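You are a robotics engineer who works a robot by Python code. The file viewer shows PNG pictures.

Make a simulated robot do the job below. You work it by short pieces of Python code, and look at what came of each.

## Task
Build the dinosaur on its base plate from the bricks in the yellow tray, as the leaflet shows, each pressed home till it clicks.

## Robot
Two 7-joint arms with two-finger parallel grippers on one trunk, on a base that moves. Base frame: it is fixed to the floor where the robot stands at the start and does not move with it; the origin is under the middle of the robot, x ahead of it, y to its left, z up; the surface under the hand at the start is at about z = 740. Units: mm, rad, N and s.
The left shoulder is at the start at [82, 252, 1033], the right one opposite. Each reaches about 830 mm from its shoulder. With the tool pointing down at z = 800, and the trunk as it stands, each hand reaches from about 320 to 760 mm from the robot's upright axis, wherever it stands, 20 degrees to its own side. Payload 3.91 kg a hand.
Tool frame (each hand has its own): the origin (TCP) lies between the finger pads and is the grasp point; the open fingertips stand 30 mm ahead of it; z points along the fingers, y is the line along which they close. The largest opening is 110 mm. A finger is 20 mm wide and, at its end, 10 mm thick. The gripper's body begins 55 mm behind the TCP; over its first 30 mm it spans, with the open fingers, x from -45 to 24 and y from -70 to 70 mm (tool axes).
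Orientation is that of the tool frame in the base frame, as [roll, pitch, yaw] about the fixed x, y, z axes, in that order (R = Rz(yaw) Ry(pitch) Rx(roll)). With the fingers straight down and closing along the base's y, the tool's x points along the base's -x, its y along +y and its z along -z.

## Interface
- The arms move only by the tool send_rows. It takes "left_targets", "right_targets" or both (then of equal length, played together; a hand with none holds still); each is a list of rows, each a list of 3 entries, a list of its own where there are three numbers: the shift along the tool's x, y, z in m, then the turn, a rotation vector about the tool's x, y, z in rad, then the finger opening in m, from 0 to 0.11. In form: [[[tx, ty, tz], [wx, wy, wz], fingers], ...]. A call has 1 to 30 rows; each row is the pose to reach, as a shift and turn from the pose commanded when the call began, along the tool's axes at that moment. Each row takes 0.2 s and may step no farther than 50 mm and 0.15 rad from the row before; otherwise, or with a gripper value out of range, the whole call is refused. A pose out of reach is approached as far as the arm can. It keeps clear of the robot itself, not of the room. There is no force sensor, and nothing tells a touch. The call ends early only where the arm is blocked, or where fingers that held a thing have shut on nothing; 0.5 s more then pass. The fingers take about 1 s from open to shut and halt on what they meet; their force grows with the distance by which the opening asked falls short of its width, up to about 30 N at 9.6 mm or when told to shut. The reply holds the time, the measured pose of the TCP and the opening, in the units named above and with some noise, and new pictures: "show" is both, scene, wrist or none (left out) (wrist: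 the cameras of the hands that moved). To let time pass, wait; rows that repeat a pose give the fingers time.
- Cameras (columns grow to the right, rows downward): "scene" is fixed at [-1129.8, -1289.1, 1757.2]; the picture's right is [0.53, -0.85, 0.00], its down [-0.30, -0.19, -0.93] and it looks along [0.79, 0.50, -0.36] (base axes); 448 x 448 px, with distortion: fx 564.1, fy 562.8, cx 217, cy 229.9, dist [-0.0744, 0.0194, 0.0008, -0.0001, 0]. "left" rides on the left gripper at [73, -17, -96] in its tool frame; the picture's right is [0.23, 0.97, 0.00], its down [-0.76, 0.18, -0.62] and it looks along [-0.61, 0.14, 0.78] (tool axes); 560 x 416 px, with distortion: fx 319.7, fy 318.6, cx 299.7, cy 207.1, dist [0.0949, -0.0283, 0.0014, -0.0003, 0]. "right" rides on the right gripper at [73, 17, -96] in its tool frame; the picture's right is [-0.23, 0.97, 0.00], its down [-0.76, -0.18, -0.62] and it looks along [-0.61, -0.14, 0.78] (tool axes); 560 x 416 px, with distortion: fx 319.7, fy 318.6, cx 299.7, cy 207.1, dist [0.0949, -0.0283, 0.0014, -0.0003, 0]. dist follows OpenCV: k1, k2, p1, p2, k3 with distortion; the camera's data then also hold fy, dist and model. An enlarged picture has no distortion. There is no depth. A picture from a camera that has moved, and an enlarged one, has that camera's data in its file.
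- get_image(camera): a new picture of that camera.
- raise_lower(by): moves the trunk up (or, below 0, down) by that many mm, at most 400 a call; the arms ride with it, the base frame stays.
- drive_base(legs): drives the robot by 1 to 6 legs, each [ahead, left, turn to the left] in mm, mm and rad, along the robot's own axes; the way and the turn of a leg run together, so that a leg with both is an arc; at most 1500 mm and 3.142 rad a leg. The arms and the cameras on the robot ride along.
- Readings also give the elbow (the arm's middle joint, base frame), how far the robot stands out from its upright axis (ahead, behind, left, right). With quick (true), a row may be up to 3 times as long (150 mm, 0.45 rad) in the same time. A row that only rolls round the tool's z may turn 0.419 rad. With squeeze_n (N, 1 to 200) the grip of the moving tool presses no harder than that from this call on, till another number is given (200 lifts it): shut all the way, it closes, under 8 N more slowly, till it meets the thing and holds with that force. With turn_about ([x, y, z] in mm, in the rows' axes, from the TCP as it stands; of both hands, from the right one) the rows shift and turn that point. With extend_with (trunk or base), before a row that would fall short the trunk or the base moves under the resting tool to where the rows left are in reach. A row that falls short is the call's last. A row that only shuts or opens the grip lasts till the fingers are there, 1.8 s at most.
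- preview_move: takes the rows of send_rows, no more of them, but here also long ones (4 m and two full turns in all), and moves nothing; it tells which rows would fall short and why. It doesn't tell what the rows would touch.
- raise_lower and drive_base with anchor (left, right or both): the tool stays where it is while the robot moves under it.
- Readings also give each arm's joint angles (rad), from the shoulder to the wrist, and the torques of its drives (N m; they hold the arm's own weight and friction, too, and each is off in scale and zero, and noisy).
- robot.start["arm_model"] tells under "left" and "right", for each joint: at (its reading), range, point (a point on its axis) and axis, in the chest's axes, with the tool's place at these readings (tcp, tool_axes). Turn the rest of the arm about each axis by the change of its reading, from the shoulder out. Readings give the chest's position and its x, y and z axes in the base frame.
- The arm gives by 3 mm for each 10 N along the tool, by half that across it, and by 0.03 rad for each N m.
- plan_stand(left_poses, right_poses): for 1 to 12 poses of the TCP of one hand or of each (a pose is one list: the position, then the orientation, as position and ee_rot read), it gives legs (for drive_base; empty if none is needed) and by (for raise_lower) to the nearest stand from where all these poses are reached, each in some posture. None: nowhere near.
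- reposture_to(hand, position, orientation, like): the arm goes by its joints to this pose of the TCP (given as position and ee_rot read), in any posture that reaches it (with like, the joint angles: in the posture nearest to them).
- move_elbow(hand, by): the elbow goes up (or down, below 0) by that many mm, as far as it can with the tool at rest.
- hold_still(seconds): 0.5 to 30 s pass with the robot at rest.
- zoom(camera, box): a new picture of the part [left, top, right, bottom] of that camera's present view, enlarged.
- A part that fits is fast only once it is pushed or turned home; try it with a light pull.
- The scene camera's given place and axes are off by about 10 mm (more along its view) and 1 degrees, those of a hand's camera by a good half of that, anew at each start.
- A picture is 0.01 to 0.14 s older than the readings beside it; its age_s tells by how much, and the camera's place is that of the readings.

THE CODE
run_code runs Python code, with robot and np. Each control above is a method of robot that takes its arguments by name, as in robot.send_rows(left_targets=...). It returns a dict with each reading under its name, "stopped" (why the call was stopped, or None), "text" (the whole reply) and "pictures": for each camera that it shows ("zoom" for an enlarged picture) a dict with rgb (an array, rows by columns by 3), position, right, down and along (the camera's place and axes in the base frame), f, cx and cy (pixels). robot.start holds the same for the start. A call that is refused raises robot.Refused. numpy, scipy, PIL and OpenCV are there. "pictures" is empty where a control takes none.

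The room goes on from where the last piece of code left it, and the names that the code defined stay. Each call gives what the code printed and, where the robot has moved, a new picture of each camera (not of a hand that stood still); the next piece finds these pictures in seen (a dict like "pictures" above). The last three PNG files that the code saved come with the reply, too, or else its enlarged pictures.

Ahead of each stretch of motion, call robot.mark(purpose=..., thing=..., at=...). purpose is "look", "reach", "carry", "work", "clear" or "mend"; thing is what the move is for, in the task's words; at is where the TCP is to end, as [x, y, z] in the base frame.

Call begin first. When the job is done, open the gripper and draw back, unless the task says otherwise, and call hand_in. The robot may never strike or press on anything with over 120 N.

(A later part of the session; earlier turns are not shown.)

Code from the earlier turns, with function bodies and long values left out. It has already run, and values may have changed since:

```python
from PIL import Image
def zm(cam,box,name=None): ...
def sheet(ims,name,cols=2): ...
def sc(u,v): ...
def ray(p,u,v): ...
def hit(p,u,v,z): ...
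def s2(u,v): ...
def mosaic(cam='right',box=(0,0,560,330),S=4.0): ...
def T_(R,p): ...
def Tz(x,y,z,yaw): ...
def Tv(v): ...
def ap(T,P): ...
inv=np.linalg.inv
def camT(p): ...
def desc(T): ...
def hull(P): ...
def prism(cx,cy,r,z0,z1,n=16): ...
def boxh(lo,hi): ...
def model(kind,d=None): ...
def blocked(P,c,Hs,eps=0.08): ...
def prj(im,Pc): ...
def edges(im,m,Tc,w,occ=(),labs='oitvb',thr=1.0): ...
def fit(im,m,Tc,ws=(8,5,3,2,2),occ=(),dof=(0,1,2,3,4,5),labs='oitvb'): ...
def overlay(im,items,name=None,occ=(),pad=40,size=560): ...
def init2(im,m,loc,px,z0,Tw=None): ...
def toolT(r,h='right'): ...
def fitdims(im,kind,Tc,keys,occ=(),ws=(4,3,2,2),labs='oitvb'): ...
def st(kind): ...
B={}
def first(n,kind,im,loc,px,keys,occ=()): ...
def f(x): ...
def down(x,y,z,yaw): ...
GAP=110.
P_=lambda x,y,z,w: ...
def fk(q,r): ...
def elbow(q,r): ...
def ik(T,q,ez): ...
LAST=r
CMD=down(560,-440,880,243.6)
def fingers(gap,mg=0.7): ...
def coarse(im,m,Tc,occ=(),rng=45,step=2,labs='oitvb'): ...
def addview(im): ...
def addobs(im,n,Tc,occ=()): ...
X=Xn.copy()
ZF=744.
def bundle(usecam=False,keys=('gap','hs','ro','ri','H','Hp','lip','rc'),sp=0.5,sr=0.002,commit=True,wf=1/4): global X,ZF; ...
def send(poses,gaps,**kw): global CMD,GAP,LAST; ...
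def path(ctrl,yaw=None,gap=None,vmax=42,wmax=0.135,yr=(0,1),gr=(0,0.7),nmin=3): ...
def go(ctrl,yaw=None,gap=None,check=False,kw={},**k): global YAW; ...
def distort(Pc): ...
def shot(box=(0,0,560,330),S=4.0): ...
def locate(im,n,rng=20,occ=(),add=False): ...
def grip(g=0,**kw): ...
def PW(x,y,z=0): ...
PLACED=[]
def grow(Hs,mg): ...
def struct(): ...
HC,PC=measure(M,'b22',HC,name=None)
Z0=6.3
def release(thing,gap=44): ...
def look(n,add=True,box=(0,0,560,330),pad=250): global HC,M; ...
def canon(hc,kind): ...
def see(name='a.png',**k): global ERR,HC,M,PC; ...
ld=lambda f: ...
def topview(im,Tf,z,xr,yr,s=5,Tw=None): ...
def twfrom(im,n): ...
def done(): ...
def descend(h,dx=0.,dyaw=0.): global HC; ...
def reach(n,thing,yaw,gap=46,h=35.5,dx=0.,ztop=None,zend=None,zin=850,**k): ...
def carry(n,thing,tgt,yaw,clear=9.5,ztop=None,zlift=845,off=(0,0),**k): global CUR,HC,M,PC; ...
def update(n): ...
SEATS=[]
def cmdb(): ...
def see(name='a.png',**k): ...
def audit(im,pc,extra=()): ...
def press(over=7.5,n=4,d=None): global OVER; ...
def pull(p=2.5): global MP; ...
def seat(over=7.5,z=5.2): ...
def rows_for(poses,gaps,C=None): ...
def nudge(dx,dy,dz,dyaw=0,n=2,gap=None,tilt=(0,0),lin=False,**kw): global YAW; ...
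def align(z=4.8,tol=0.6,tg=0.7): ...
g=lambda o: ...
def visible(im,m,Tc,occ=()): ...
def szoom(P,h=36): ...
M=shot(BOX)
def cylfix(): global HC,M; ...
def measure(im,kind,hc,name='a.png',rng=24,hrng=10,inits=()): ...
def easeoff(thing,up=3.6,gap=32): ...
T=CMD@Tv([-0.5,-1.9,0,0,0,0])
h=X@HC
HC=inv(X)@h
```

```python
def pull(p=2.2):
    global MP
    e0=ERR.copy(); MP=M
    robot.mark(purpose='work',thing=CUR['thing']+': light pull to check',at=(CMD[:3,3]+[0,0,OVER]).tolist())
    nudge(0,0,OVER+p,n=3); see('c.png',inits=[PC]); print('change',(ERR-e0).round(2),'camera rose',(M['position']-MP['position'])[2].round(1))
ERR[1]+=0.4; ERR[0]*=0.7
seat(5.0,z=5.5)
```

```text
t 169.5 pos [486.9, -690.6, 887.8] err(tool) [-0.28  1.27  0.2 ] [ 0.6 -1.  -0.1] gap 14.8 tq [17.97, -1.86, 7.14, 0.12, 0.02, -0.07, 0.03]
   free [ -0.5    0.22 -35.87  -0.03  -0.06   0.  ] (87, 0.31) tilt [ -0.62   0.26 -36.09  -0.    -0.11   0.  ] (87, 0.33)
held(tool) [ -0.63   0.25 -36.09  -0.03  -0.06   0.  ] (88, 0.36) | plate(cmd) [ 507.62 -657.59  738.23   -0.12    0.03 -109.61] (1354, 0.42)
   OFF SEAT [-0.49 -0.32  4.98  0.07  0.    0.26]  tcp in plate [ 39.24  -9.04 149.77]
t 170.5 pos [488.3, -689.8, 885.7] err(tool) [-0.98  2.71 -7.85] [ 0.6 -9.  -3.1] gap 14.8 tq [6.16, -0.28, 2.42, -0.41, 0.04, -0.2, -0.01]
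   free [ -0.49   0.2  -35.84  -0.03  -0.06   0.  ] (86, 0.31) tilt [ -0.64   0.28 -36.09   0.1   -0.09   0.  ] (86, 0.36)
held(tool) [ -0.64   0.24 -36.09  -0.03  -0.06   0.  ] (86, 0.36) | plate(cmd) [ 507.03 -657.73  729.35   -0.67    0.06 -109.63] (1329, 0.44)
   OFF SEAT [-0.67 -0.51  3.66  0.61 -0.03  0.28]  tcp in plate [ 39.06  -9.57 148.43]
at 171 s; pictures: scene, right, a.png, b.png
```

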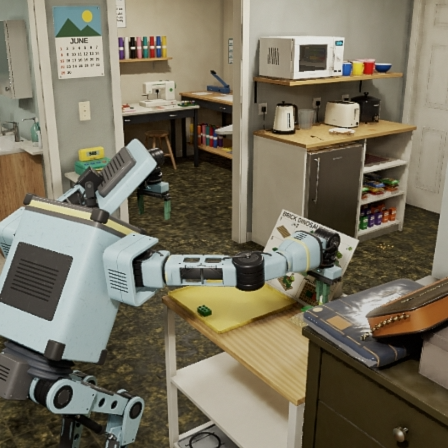

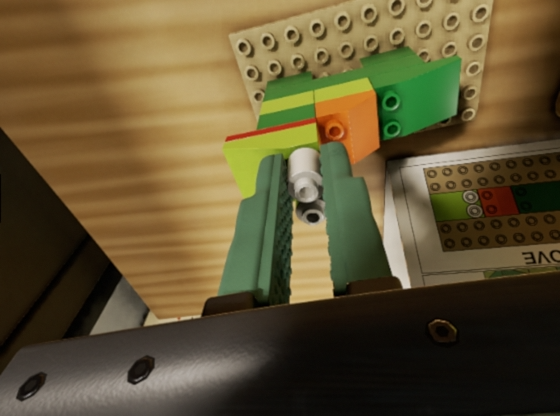

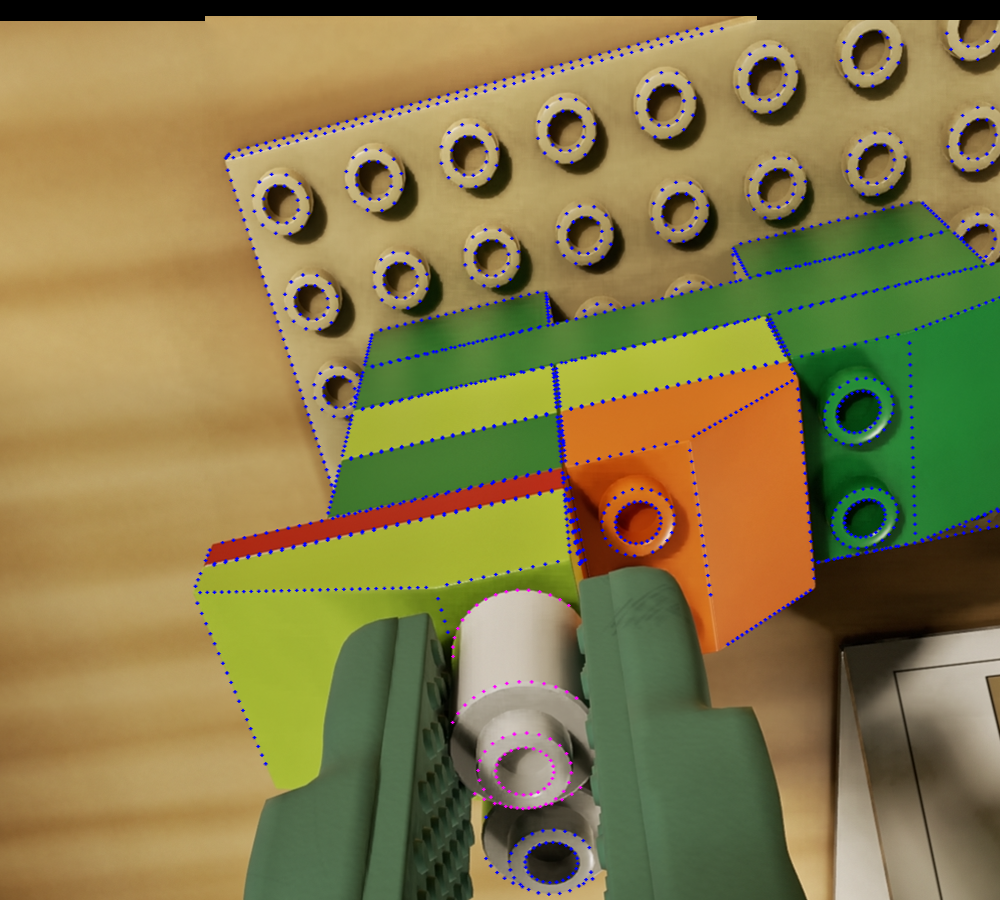

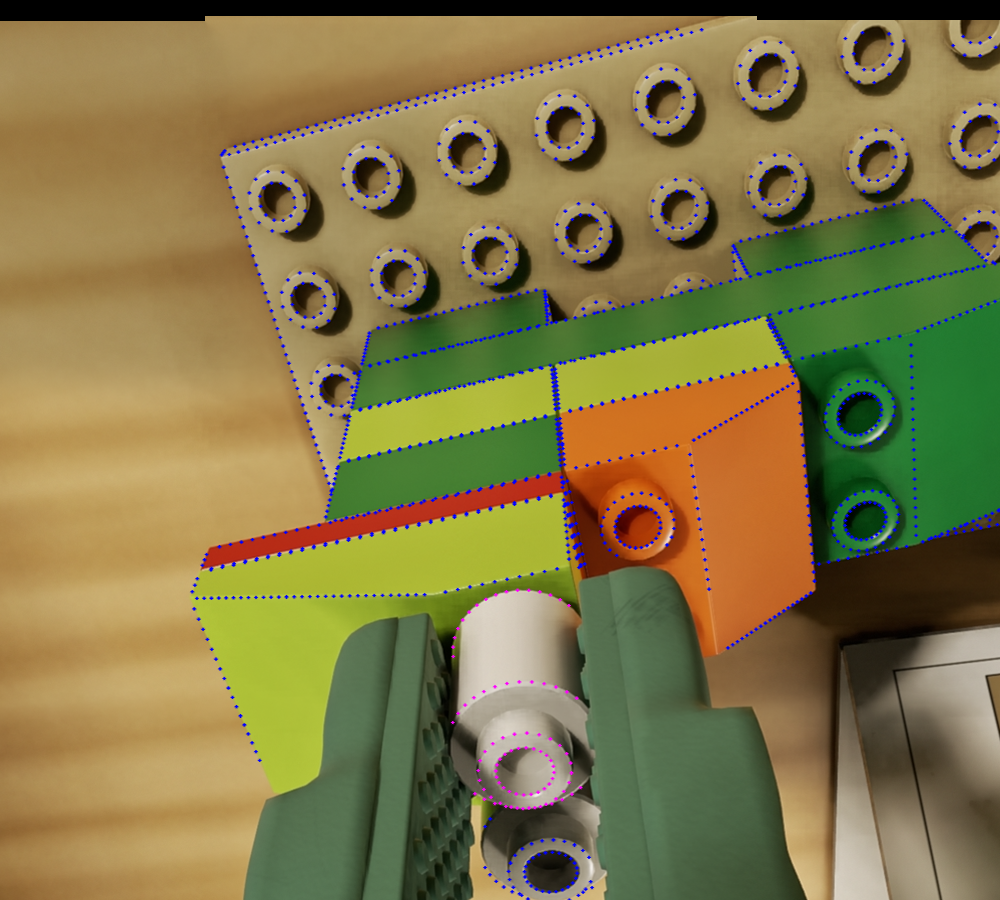

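```python
robot.mark(purpose='mend',thing=CUR['thing']+': centre it on the stud',at=(CMD[:3,3]+[0,0,8.8]).tolist())
Rp=B['plate']['T'][:3,:3]; T1=CMD.copy(); T1[:3,3]+=Rp@[0.1,0.05,6.0]; T2=CMD.copy(); T2[:3,3]+=Rp@[0.55,0.35,8.8]
send([T1,T2],[0,0]); SEATS.clear(); see(inits=[PC])
```

```text
t 171.2 pos [486.3, -693.8, 884.9] err(tool) [-0.07 -1.18  1.75] [1.6 0.  1.9] gap 14.8 tq [18.7, -1.85, 7.66, 0.0, -0.01, -0.09, 0.02]
   free [ -0.47   0.19 -35.81  -0.03  -0.06   0.  ] (88, 0.37) tilt [ -0.64   0.29 -36.09   0.18  -0.1    0.  ] (87, 0.34)
held(tool) [ -0.65   0.23 -36.09  -0.03  -0.06   0.  ] (88, 0.41) | plate(cmd) [ 507.74 -657.92  739.07   -0.09    0.01 -109.5 ] (1350, 0.44)
   OFF SEAT [0.   0.16 2.79 0.04 0.02 0.15]  tcp in plate [ 39.77  -8.54 147.57]
at 171 s; pictures: scene, right, a.png
```

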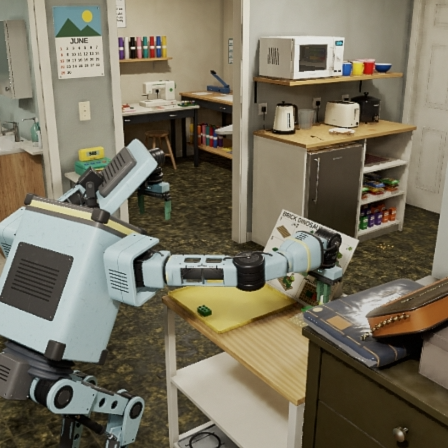

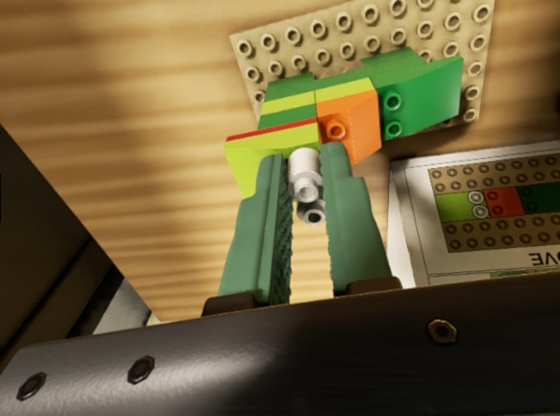

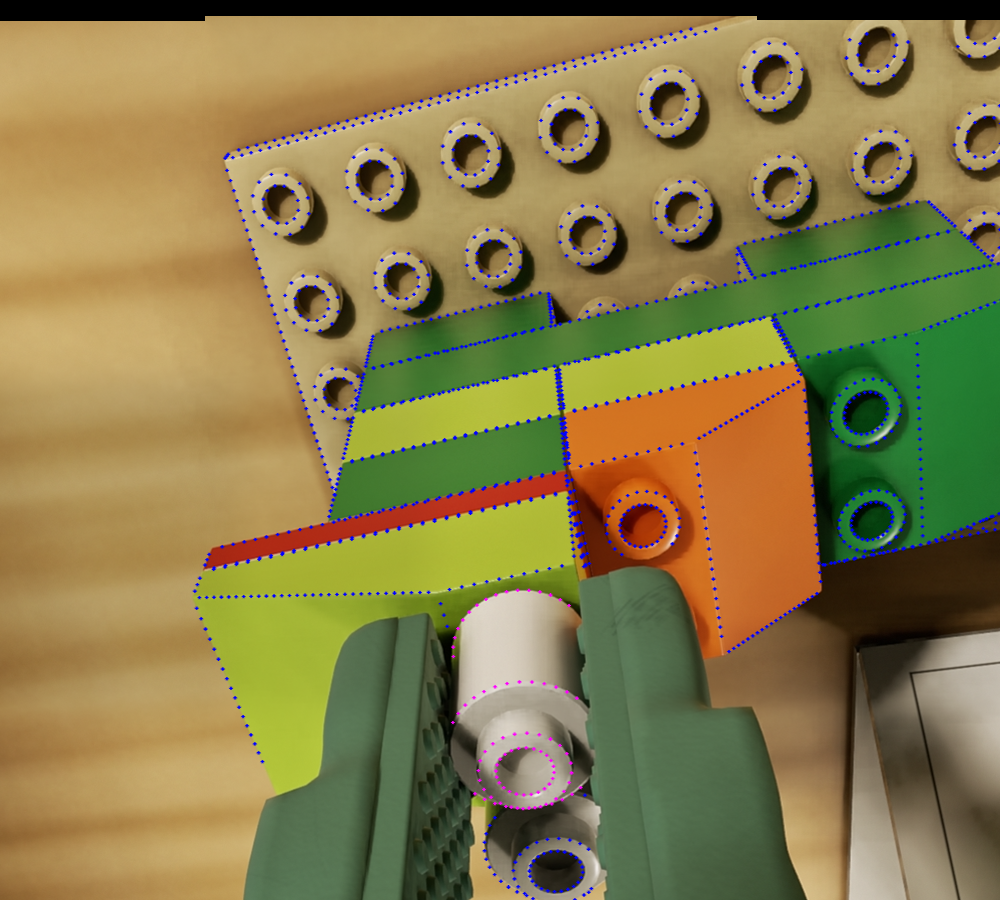

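```python
if press(5.0,d=(0,0,-3.3)): pull(2.5)
```

```text
t 172.1 pos [486.6, -692.6, 883.5] err(tool) [ 0.04  0.05 -5.15] [ 3.6 -4.  -2.1] gap 14.8 tq [12.8, -2.26, 5.79, -0.12, 0.34, -0.11, -0.03]
   free [ -0.33   0.16 -35.61  -0.03  -0.06   0.  ] (88, 0.38) tilt [ -0.68   0.32 -36.09   0.22   0.01   0.  ] (87, 0.38)
held(tool) [ -0.66   0.24 -36.09  -0.03  -0.06   0.  ] (88, 0.41) | plate(cmd) [ 507.55 -657.81  734.05   -0.32    0.11 -109.74] (1309, 0.45)
   OFF SEAT [-0.09  0.12 -0.46  0.27 -0.07  0.39]  tcp in plate [ 39.61  -8.74 144.32]
t 173.1 pos [487.9, -692.7, 885.2] err(tool) [-1.22  0.39  0.65] [ 3.6  1.  -0.1] gap 14.8 tq [19.15, -1.31, 7.66, 0.01, 0.05, -0.19, 0.02]
   free [ -0.47   0.19 -35.82  -0.03  -0.06   0.  ] (88, 0.4) tilt [ -0.68   0.31 -36.09   0.21   0.01   0.  ] (87, 0.37)
held(tool) [ -0.66   0.24 -36.09  -0.03  -0.06   0.  ] (88, 0.38) | plate(cmd) [ 506.34 -660.21  740.38   -0.48   -1.31 -109.7 ] (1324, 0.42)
   OFF SEAT [-0.07  0.13 -0.27  0.43  1.35  0.36]  tcp in plate [ 40.52  -8.83 144.51]
change [ 0.01  0.01  0.19  0.16  1.42 -0.03] camera rose 4.8
at 173 s; pictures: scene, b.png, c.png
```

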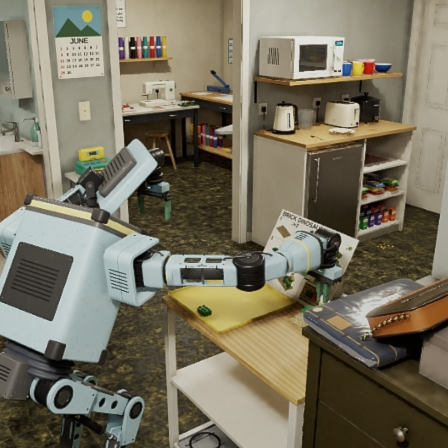

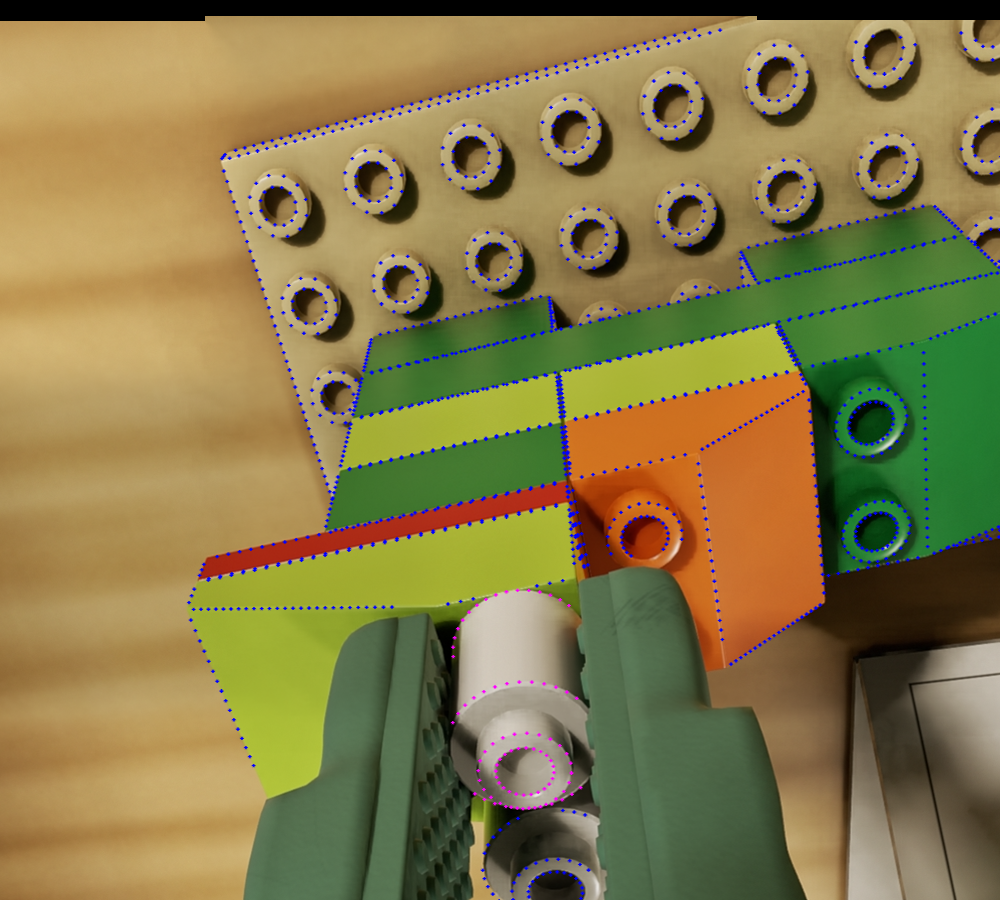

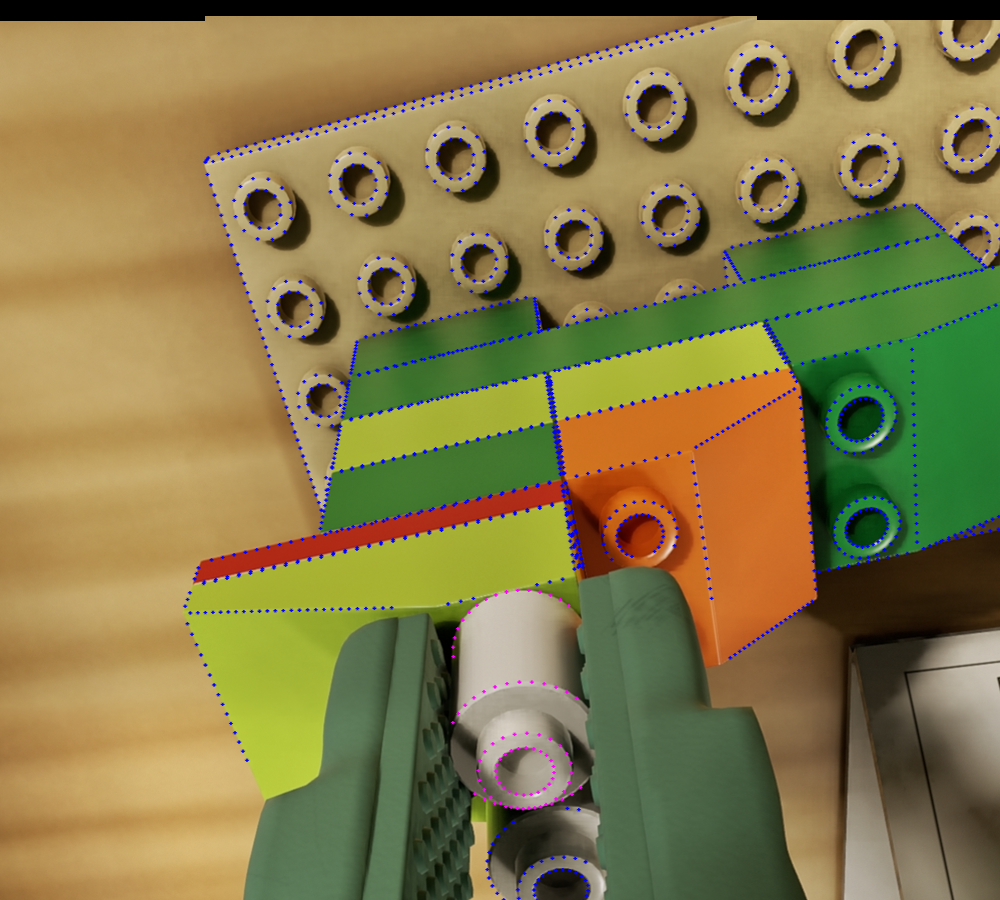

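```python
robot.mark(purpose='work',thing=CUR['thing']+': set down and press square',at=(CMD[:3,3]-[0,0,2.5]).tolist())
nudge(0,0,-6.5,n=3); see('c.png',inits=[HC@inv(CUR['T'])])
if abs(ERR[2])<0.7:
    done()
    easeoff('second white round brick (horn)',up=3.6,gap=36)
    if LAST['right_finger_gap']>30:
        c=CMD[:3,3].copy(); e=np.array([385.,-600,940])
        robot.mark(purpose='clear',thing='finished dinosaur',at=e.tolist())
        go([c+[0,0,25],c+[0,0,57],e],vmax=30)
        M=shot(); s=struct(); pc=coarse(M,s,inv(M['Tw'])@B['plate']['T'],M['occ'],rng=24); pc,q=fit(M,s,pc,occ=M['occ']); print(desc(M['Tw']@pc),q); audit(M,pc)
        Image.fromarray(M['rgb'][300:1300,400:1700]).save('a.png')
        sheet([szoom(PW(20,0,75),26)['rgb'],zm('scene',[270,264,302,296])['rgb'],zm('scene',[165,200,365,400])['rgb']],'b.png',3)
```

```text
t 173.9 pos [487.1, -692.3, 882.1] err(tool) [-0.33  0.5  -2.75] [ 1.6 -3.  -0.1] gap 14.8 tq [13.71, -1.96, 6.08, -0.06, 0.2, -0.09, 0.0]
   free [ -0.33   0.16 -35.61  -0.03  -0.06   0.  ] (87, 0.34) tilt [ -0.68   0.32 -36.09   0.22   0.01   0.  ] (86, 0.38)
held(tool) [ -0.65   0.24 -36.09  -0.03  -0.06   0.  ] (87, 0.41) | plate(cmd) [ 507.51 -657.86  734.99   -0.31    0.05 -109.74] (1303, 0.43)
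   OFF SEAT [-0.05  0.17 -0.44  0.25 -0.02  0.39]  tcp in plate [ 39.69  -8.68 144.35]
plate by command [ 507.51 -657.86  734.99   -0.31    0.05 -109.74]
t 174.6 pos [487.3, -692.1, 882.2] err(tool) [-0.45  0.76  0.75] [ 1.6 -3.  -0.1] gap 35.7 tq [17.13, -1.2, 7.32, -0.35, 0.06, -0.11, 0.01]
t 176.8 pos [384.2, -601.2, 940.4] err(tool) [ 0.36 -1.4  -0.4 ] [ 1.6 -3.  -0.1] gap 35.7 tq [8.98, -3.9, 9.15, -0.27, 0.14, -0.23, 0.0]
[ 507.82 -658.75  737.88   -0.22    0.02 -109.77] (1299, 0.37)
   audit gs [-0.11 -2.7   2.91] (202, 0.41)
   audit or [-0.01  0.02  0.17] (261, 0.33)
   audit w2 [-0.01  0.22 -0.22] (100, 0.23)
at 177 s; pictures: scene, right, c.png, a.png, b.png
```

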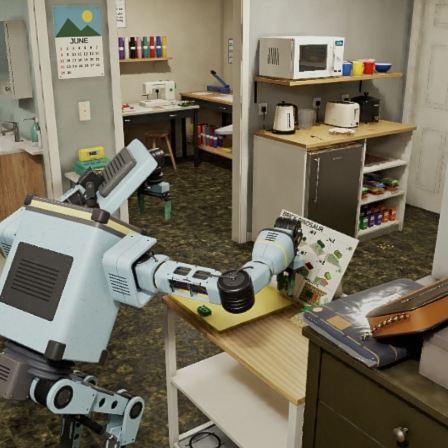

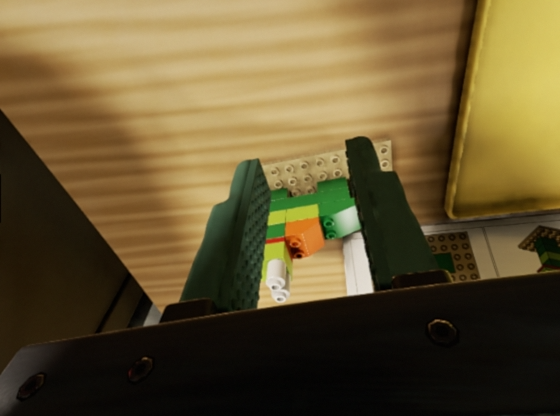

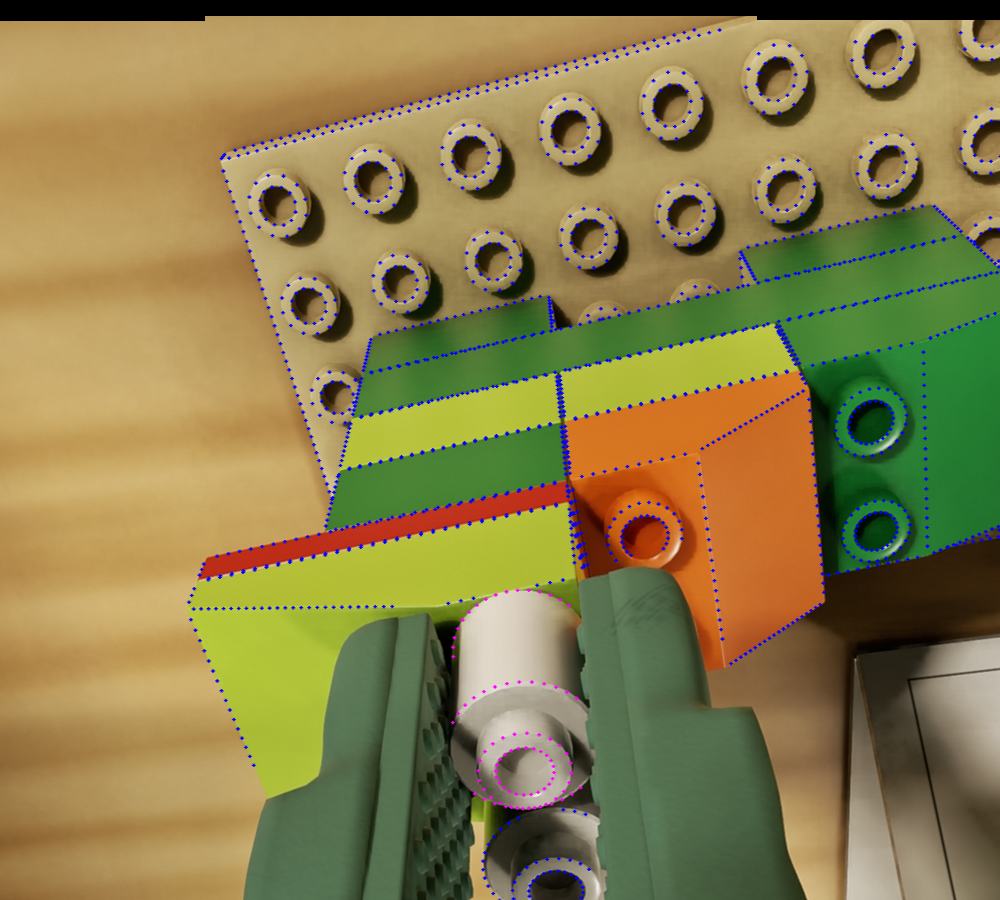

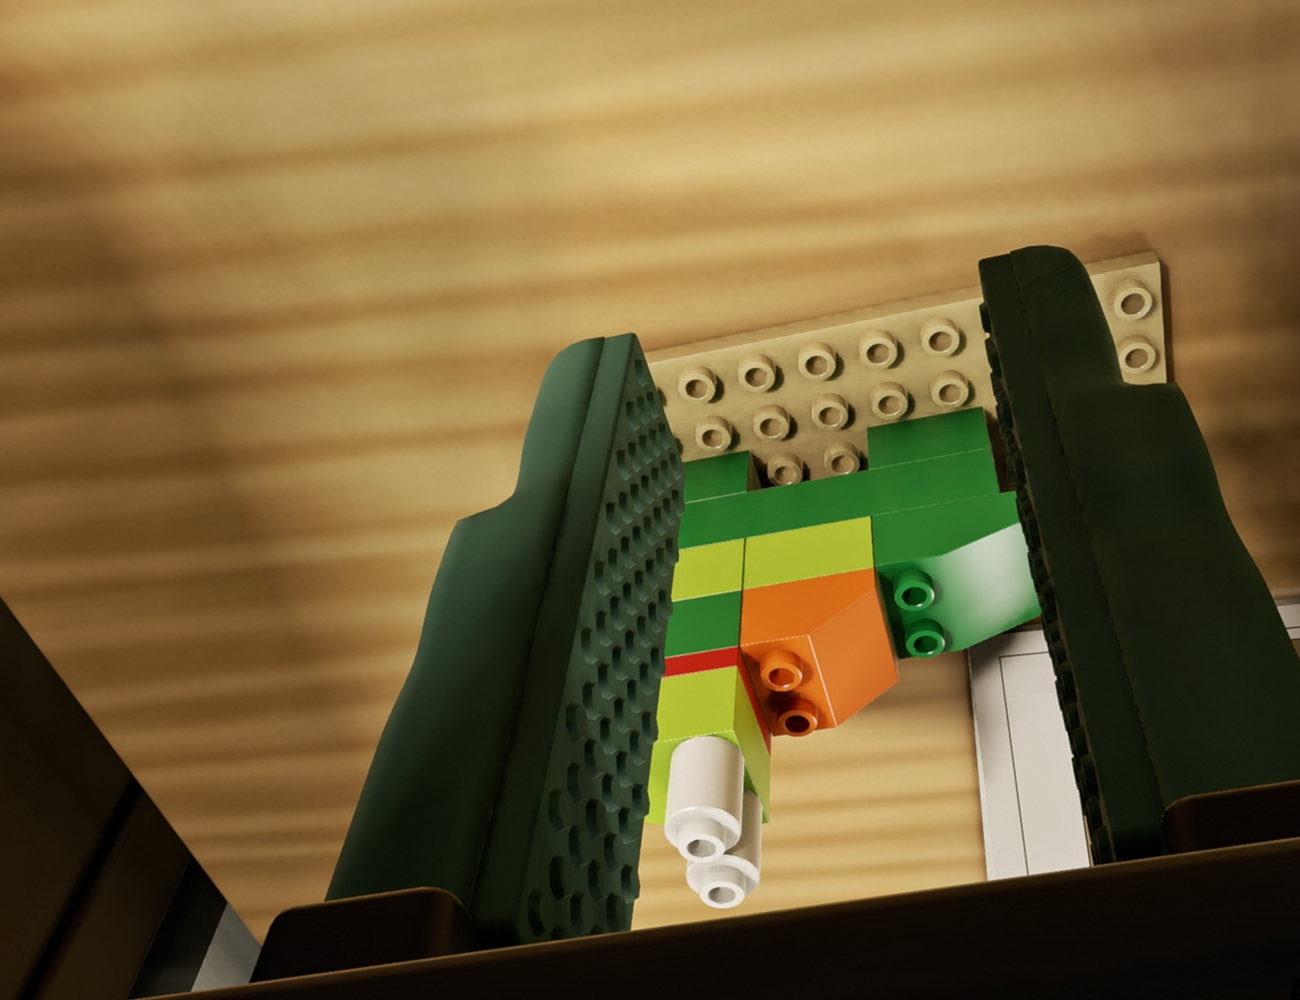

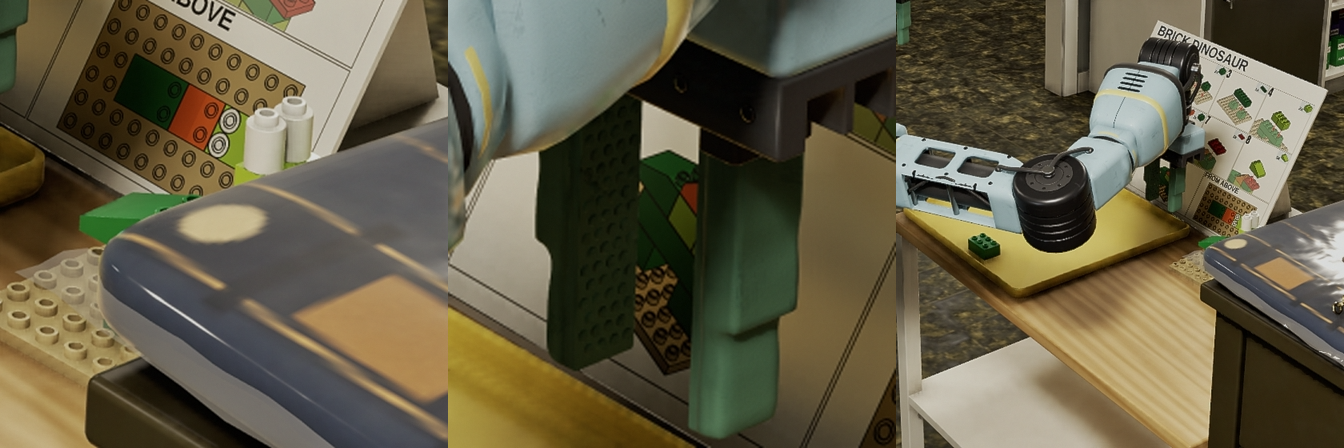

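```python
for n,k,T in PLACED:
    m=model(k); oth=[h@inv(T2) for n2,k2,T2 in PLACED if n2!=n for h in model(k2)['H']]
    Tc,q=fit(M,m,pc@T,occ=M['occ']+[(pc,oth)],ws=(6,4,3,2),dof=(2,)); print(n,round(((inv(pc)@Tc)[:3,3]-T[:3,3])[2],2),q)
overlay(M,[(struct(),pc)],'a.png',M['occ'],pad=20,size=1200)
```

```text
g2 -0.13 (64, 0.59)
g1 -0.16 (39, 0.37)
g6 -0.14 (110, 0.67)
l2 -0.22 (75, 0.24)
l1 0.68 (22, 0.2)
gs 0.24 (199, 0.48)
or 0.2 (261, 0.31)
g3 0.67 (49, 0.3)
red 0.25 (63, 0.29)
ls -0.3 (81, 0.33)
w1 -0.05 (70, 0.28)
w2 -0.08 (100, 0.36)
at 177 s; pictures: a.png
```

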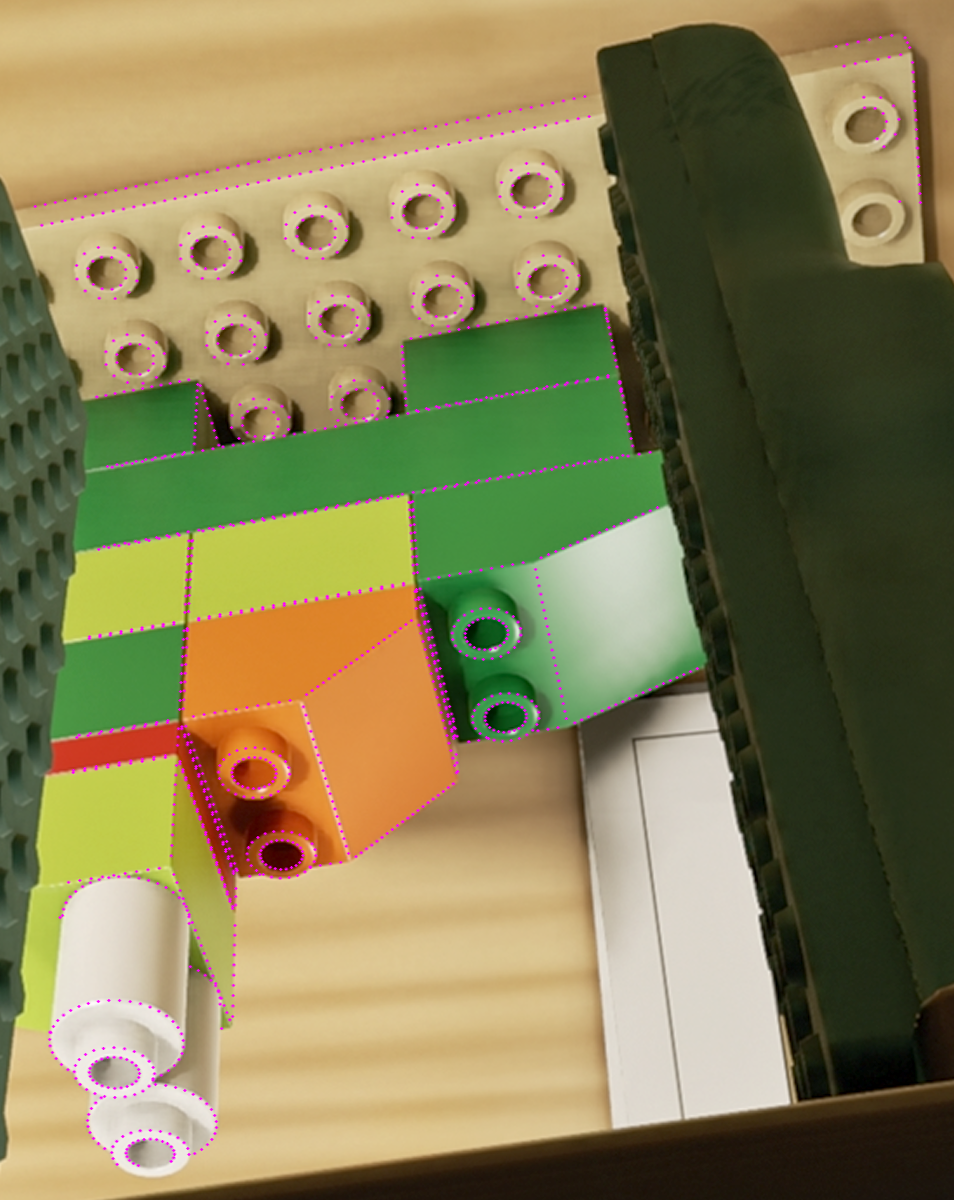

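Request:
hand_in()

```text
Handed in.
```

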